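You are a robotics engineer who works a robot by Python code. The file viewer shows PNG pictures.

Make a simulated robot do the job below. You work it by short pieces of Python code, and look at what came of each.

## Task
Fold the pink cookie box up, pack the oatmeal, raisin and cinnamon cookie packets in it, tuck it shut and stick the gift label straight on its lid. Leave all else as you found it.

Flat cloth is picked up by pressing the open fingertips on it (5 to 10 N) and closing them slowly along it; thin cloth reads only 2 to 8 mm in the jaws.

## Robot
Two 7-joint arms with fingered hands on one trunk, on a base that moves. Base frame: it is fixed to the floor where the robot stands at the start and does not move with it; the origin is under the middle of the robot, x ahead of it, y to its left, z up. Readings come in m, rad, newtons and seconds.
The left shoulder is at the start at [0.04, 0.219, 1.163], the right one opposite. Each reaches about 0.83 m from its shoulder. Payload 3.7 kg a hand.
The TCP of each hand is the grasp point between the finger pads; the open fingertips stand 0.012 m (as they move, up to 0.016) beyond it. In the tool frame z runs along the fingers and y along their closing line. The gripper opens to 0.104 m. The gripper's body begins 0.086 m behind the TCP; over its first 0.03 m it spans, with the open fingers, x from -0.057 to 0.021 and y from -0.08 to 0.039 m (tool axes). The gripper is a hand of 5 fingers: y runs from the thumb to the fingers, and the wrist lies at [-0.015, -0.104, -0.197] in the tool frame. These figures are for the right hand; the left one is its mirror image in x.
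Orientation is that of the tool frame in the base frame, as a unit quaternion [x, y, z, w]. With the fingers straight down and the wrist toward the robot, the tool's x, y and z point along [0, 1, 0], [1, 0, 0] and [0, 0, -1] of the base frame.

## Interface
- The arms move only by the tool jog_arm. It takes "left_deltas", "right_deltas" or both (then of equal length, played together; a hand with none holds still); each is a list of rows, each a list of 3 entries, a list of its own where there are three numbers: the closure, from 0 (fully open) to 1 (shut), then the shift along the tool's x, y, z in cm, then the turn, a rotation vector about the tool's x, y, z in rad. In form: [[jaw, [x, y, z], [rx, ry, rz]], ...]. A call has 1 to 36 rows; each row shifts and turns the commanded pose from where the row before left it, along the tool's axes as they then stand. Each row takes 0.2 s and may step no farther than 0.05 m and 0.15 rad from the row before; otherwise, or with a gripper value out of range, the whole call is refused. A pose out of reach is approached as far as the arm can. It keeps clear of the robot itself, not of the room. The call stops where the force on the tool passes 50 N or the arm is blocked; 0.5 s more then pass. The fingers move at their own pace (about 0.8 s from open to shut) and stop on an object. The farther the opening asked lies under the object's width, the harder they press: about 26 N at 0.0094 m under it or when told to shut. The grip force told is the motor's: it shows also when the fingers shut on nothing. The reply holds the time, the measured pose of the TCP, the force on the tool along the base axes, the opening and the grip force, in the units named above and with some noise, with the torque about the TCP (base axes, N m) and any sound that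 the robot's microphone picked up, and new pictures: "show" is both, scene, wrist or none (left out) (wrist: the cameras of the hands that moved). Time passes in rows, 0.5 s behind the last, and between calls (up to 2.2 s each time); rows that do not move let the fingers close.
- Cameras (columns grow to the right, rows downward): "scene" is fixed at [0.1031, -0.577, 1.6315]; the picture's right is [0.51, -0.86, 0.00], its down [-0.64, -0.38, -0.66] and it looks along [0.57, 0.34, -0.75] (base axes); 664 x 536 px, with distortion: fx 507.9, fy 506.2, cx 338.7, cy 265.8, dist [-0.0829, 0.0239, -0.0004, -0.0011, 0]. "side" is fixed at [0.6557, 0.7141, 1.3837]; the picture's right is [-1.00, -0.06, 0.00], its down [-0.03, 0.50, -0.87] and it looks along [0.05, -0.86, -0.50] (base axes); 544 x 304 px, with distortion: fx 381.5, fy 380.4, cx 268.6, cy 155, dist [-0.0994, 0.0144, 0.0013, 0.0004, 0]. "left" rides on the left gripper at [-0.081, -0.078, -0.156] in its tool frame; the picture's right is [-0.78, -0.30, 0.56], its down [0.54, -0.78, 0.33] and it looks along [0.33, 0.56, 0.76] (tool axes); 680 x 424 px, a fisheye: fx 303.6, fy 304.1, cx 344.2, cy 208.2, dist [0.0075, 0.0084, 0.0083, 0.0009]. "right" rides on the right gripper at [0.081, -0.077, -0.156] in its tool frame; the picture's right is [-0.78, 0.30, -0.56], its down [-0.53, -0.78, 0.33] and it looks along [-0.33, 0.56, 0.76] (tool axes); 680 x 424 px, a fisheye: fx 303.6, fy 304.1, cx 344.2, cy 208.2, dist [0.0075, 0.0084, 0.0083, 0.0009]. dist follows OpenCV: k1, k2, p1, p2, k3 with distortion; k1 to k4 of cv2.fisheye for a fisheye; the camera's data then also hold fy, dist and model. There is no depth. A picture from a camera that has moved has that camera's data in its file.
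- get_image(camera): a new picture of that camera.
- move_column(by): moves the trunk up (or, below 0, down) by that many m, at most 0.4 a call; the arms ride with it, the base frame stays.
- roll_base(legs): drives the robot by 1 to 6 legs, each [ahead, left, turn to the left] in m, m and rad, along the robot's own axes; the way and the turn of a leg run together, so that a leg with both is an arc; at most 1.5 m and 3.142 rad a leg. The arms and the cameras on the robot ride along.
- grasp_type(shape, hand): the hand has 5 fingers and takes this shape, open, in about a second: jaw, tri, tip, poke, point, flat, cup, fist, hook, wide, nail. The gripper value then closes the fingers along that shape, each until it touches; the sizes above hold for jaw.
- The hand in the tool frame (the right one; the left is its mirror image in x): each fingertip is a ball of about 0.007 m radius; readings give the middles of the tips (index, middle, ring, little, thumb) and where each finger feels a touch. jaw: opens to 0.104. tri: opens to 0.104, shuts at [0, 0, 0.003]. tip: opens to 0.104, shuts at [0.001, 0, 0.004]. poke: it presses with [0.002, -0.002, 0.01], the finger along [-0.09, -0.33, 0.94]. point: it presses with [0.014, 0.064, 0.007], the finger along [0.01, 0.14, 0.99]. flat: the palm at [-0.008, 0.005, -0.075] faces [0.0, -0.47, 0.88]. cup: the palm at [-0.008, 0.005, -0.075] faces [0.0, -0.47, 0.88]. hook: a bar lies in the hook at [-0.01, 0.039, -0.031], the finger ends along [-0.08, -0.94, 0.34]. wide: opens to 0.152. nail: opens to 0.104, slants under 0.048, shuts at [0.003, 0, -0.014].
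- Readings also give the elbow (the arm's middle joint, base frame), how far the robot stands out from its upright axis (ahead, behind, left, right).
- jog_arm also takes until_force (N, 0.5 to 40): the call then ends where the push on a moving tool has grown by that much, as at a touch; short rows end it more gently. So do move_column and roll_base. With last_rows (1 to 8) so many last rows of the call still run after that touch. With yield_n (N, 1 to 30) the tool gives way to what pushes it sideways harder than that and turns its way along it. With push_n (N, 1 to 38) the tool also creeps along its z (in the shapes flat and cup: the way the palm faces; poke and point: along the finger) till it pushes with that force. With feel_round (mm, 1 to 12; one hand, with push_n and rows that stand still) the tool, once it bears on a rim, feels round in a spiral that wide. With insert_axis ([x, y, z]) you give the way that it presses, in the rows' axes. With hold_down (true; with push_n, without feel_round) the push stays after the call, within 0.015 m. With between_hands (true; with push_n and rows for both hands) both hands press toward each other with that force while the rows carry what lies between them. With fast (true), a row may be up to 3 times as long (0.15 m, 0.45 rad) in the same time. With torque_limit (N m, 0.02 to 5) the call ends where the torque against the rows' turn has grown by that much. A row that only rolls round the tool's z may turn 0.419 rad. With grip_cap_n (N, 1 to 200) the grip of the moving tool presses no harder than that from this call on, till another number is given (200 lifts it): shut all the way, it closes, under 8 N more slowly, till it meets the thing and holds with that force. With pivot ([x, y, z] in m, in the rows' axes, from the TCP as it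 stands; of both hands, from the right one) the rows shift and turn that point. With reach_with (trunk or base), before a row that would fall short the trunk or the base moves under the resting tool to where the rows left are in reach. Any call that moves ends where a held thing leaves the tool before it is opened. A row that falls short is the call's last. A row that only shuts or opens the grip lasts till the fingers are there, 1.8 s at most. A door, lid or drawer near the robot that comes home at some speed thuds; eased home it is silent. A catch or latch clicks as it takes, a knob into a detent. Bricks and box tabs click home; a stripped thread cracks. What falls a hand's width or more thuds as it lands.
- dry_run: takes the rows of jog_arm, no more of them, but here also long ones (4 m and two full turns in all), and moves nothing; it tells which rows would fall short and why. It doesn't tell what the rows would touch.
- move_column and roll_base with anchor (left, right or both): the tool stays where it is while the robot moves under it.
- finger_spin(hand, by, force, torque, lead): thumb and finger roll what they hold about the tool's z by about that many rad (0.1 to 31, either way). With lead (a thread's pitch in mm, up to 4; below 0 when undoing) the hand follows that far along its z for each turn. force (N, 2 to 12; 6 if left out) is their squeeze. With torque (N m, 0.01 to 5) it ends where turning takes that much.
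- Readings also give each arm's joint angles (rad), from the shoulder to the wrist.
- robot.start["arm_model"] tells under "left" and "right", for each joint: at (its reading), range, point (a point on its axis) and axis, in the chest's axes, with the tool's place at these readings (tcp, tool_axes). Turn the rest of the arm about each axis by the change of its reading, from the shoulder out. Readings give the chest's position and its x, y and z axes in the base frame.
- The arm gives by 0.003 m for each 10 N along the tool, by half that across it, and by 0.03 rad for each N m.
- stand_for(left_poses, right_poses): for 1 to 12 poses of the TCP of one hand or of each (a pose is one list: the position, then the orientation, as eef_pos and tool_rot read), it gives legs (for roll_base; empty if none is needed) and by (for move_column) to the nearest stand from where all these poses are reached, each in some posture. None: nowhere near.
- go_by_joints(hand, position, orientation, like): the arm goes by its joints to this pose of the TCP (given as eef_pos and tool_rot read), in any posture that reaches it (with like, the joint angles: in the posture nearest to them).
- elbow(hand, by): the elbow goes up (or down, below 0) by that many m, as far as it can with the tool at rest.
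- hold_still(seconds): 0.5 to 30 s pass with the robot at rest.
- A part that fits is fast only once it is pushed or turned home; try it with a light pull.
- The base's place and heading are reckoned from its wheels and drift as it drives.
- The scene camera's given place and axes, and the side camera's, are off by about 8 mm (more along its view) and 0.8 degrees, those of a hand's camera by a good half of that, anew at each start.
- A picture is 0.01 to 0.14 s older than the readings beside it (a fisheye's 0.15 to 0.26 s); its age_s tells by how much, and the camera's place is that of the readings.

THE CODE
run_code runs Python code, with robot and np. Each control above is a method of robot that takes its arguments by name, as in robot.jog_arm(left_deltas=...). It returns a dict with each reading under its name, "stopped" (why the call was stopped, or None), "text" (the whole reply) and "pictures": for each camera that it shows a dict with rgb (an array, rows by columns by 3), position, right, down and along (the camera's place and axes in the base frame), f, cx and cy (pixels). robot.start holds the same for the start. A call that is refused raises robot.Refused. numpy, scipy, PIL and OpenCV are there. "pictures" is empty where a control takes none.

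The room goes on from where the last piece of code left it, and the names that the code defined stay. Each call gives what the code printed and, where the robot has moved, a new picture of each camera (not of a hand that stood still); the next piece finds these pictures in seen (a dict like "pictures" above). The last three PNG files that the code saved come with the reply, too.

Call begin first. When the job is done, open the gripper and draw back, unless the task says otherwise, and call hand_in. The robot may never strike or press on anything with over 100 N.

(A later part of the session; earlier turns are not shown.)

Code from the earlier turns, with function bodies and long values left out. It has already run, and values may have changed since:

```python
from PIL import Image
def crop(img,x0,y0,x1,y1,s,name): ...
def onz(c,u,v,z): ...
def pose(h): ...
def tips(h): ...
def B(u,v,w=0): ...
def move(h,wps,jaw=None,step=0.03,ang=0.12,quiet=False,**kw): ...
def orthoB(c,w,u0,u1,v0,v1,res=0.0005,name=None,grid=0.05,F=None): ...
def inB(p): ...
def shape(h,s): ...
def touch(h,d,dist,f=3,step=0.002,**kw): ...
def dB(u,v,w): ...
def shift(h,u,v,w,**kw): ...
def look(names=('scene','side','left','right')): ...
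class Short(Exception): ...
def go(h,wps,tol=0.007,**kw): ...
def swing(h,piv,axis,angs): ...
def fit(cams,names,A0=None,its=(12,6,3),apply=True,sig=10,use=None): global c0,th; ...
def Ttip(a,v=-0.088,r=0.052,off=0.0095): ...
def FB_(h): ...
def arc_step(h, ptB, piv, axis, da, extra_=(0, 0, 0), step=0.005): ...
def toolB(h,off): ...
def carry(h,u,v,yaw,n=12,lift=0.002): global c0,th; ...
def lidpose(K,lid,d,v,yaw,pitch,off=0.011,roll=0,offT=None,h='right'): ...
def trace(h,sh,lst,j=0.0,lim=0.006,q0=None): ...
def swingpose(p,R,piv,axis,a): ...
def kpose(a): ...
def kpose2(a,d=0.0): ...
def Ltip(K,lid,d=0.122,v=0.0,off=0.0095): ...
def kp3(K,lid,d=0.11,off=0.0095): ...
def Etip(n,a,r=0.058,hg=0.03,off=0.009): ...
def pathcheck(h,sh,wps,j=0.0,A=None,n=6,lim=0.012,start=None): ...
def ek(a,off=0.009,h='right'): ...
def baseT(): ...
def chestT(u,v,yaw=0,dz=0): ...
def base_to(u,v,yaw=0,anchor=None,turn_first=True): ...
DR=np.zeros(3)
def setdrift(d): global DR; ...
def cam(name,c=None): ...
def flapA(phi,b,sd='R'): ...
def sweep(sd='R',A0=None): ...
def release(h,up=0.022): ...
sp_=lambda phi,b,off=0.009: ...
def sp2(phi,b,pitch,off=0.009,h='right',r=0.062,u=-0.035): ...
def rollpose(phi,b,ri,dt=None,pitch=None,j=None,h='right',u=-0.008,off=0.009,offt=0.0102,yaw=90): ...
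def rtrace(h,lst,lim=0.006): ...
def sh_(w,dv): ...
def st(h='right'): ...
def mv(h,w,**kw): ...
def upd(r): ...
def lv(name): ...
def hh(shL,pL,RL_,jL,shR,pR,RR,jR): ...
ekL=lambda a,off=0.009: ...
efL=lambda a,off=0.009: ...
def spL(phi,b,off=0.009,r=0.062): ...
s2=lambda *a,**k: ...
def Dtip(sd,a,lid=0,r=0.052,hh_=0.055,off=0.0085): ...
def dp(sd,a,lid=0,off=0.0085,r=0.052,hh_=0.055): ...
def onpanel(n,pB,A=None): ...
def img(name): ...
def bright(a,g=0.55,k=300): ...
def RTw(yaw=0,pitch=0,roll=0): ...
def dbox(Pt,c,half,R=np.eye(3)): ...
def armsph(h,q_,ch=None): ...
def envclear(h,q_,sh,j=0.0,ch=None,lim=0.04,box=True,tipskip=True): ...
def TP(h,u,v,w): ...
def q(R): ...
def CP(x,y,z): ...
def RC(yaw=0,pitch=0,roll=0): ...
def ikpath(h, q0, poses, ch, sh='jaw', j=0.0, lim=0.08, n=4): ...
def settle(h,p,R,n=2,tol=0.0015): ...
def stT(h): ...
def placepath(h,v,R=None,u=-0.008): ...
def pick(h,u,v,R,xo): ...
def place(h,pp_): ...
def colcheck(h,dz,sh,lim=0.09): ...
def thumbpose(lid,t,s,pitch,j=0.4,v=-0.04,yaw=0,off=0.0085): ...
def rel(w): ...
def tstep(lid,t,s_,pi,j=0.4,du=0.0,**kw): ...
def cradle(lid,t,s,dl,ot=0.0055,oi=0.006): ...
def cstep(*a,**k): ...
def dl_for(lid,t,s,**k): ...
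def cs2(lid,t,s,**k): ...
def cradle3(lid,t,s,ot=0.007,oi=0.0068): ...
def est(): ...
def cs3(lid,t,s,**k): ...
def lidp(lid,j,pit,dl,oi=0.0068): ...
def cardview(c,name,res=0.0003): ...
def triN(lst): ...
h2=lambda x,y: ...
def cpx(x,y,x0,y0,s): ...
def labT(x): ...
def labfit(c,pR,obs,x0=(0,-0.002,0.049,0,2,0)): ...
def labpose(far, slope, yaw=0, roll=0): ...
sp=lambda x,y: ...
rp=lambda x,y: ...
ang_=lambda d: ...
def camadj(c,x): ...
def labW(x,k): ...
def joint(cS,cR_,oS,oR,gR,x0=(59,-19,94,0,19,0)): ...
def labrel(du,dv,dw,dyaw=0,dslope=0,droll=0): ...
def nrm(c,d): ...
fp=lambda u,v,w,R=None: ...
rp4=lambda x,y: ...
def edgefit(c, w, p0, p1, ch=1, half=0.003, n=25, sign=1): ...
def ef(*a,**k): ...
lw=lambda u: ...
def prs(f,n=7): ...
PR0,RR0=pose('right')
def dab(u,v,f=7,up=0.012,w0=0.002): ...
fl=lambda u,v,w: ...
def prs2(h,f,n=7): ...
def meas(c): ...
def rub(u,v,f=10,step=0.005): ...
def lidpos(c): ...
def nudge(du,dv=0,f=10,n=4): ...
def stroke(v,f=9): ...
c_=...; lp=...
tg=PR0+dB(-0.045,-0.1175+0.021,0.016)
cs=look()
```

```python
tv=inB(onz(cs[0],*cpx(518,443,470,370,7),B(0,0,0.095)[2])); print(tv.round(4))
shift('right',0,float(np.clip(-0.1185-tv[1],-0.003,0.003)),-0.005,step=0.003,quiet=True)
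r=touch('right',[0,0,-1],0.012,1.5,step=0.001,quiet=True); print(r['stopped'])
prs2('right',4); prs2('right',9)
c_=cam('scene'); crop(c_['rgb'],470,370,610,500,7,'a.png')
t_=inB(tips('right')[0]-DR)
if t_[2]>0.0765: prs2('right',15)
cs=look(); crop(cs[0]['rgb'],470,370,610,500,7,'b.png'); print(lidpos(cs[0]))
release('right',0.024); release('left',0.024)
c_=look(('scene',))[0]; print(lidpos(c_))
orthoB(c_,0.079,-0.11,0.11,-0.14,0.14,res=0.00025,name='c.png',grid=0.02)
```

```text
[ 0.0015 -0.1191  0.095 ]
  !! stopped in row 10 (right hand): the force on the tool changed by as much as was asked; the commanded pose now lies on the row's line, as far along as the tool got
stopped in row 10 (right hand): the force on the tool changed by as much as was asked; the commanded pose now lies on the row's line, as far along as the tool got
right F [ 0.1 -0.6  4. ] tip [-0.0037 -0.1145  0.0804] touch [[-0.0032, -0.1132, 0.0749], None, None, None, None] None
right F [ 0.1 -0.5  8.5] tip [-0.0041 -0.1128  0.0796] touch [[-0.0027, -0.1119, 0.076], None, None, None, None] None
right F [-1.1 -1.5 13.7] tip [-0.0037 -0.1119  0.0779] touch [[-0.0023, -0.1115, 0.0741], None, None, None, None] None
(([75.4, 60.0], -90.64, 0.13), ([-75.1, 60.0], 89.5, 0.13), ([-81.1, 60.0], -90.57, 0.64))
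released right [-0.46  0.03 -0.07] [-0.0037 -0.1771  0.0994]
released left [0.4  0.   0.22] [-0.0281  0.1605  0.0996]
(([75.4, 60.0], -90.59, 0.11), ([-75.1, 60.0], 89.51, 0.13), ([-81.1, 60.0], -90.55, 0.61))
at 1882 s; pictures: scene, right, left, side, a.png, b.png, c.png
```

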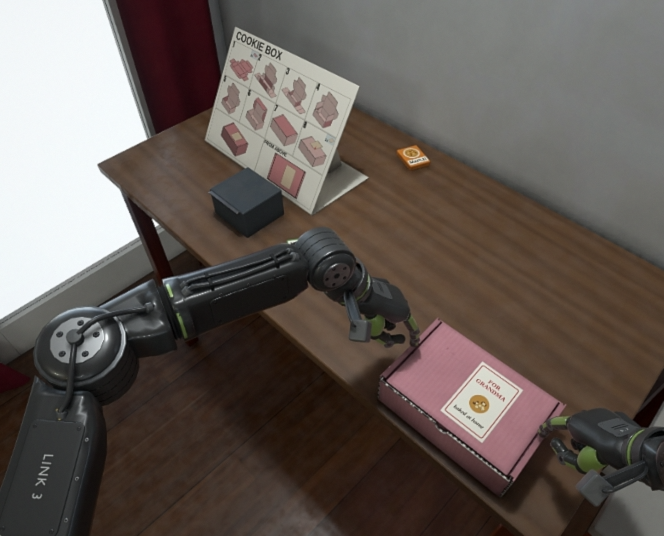

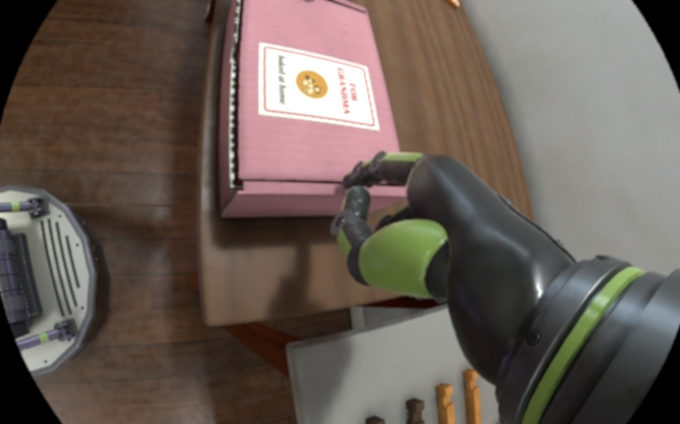

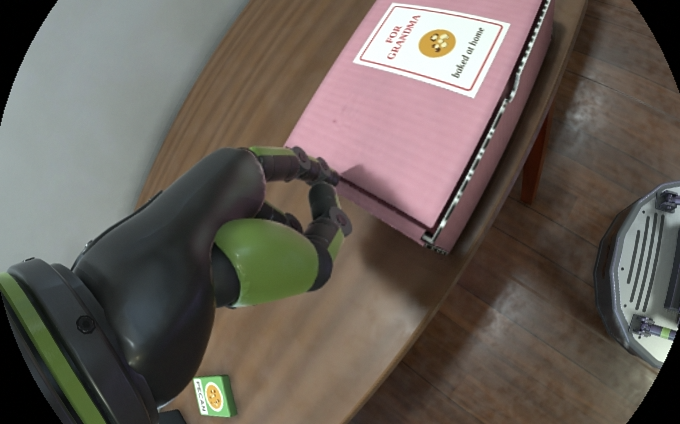

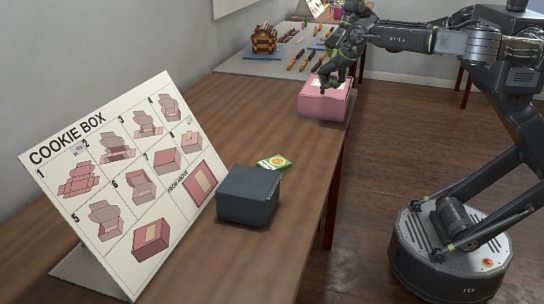

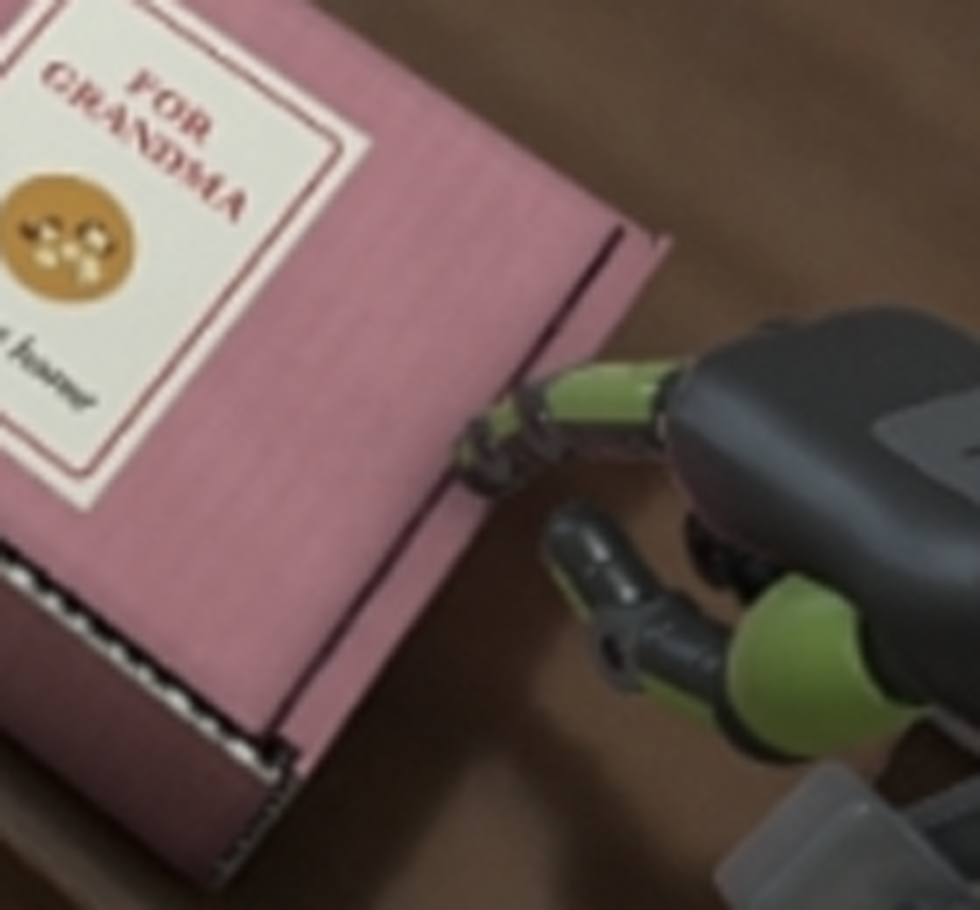

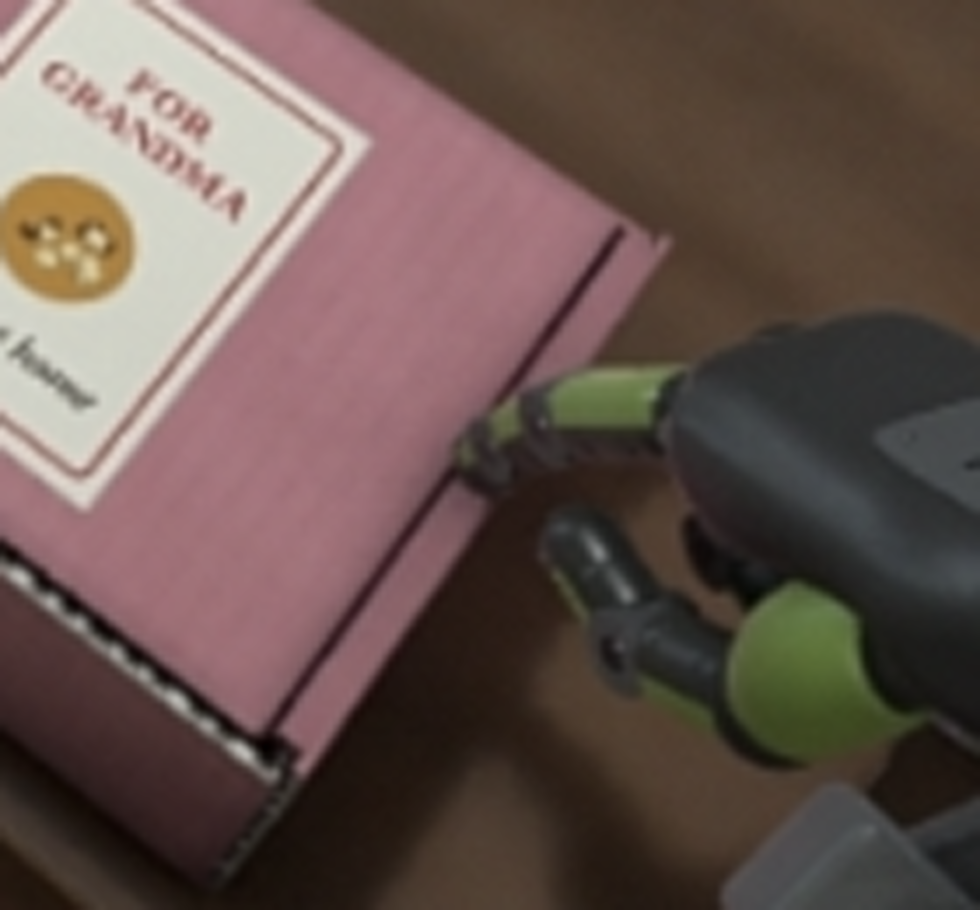

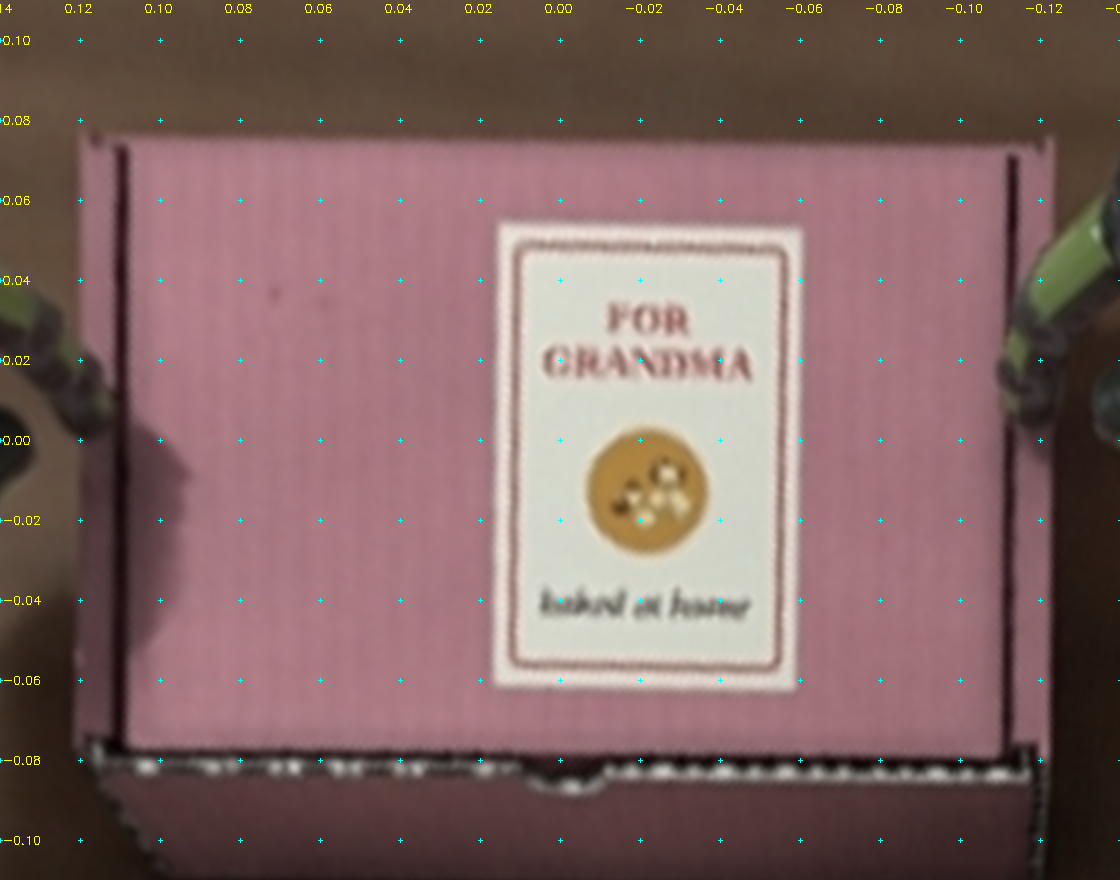

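```python
shift('left',-0.04,0.04,0.09,step=0.02,quiet=True); shift('right',-0.02,-0.05,0.09,step=0.02,quiet=True)
cs=look(); CE=cs
shape('left','jaw'); shape('right','jaw')
base_to(-0.86,-0.30,15)
upd(robot.hold_still(seconds=8))
cs=look(); c_=cs[0]
print('label far',ef(c_,lw,(0.054,0.013),(0.054,-0.056)),'left',ef(c_,lw,(-0.055,0.0165),(0.05,0.0165)),'right',ef(c_,lw,(0.05,-0.0595),(-0.055,-0.0595)),'near',ef(c_,lw,(-0.06,-0.055),(-0.06,0.012)))
print('lid rear',ef(c_,lw,(0.0745,0.1),(0.0745,-0.1),ch=0),'lid left',ef(c_,lw,(-0.065,0.108),(0.065,0.108),ch=0),'lid right',ef(c_,lw,(0.065,-0.1115),(-0.065,-0.1115),ch=0),'front',ef(c_,lw,(-0.0755,-0.1),(-0.0755,0.1),ch=0))
stT('left'); stT('right')
crop(c_['rgb'],360,300,590,510,5,'a.png')
crop(cs[1]['rgb'],280,55,380,135,10,'b.png')
s0=robot.start['pictures']['scene']['rgb']; Image.fromarray(np.hstack([s0,c_['rgb']])).save('c.png')
```

```text
base [-0.856 -0.297 14.624] None
label far ([54.2, -21.5], -91.04, 0.07) left ([-2.5, 16.5], -0.94, 0.09) right ([-2.5, -59.4], 179.01, 0.05) near ([-59.9, -21.5], 89.03, 0.07)
lid rear ([74.9, 0.0], -90.55, 0.09) lid left ([-0.0, 109.0], -0.6, 0.1) lid right ([0.0, -111.0], 179.41, 0.1) front ([-76.0, -0.0], 89.33, 0.14)
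F [ 0.27 -0.65  0.35] gap 0.0986 gf 0.1 tcpT [-0.3683  0.0675  0.1928] touch []
F [ 0.37  0.09 -0.1 ] gap 0.095 gf 0.1 tcpT [-0.3116 -0.3577  0.1903] touch []
at 1904 s; pictures: scene, right, left, side, a.png, b.png, c.png
```

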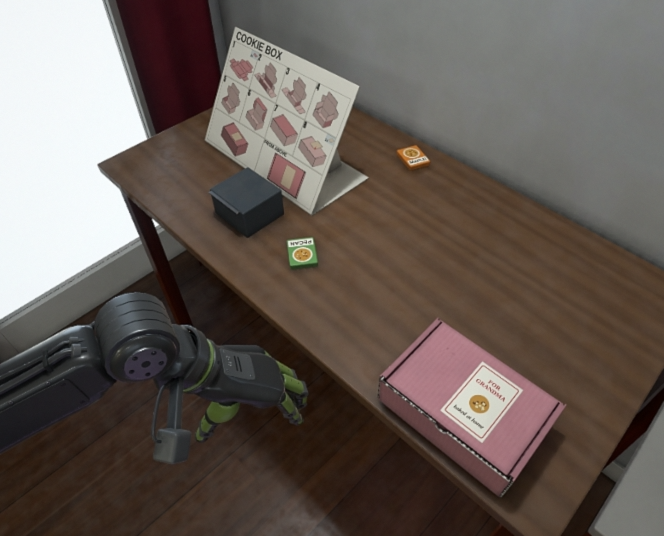

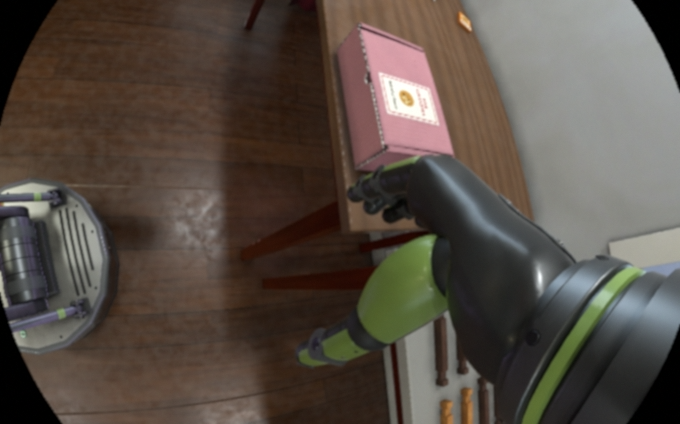

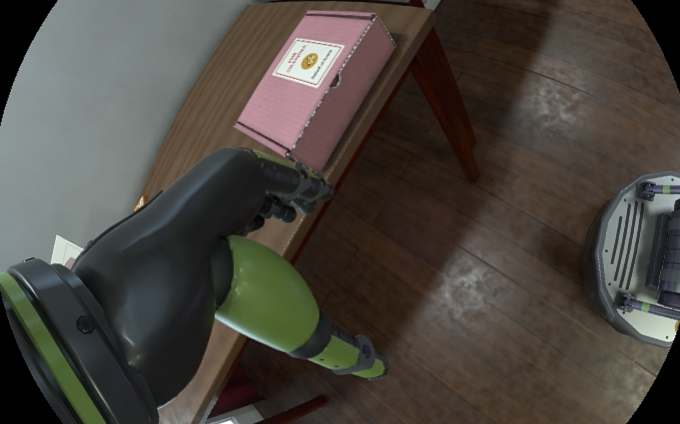

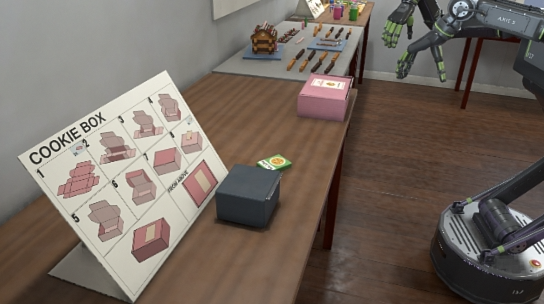

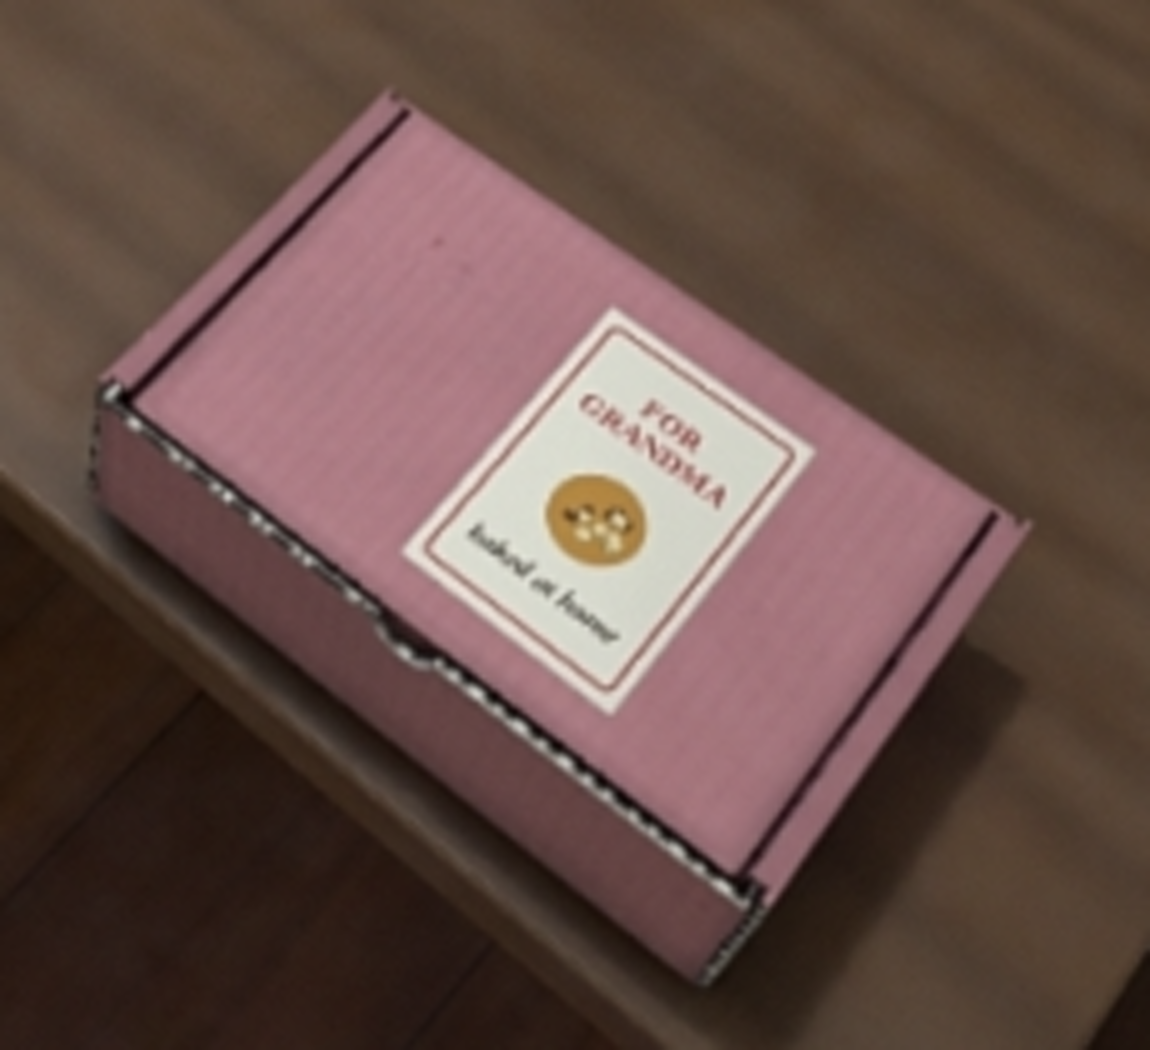

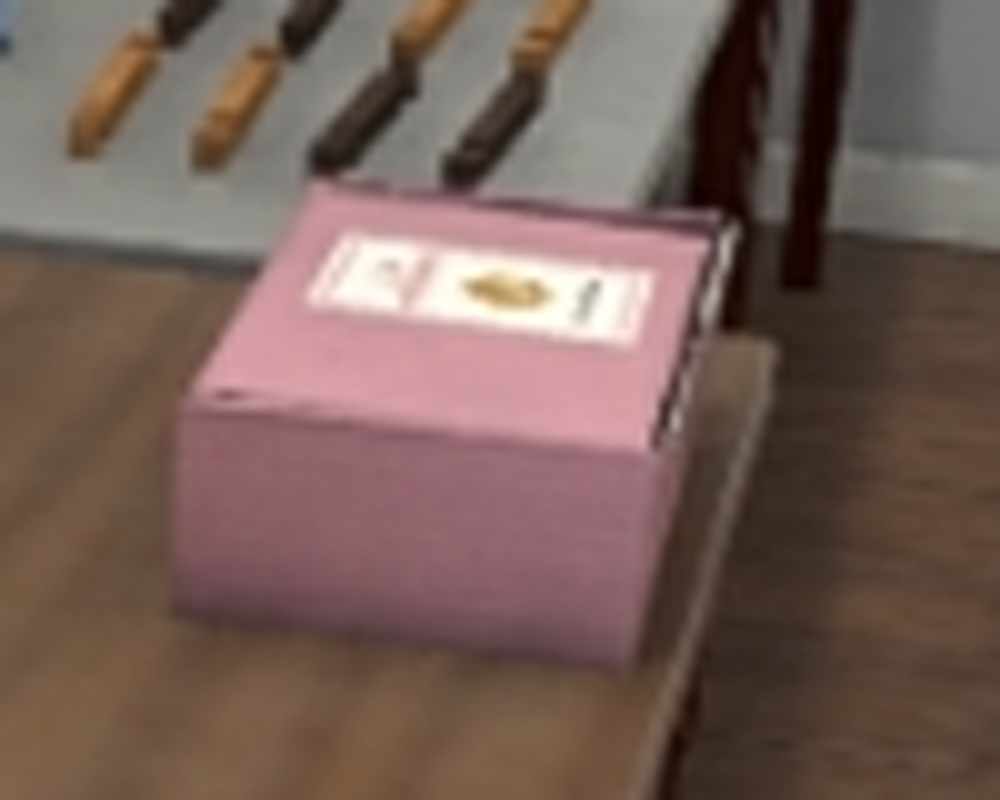

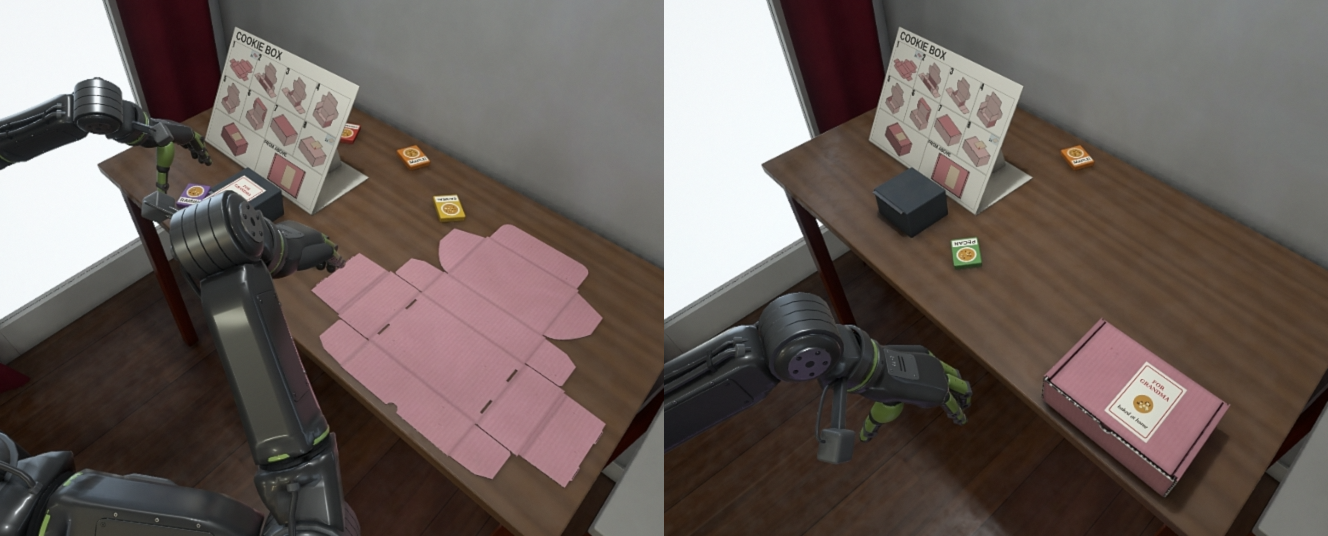

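Request:
hand_in()

```text
Handed in.
```

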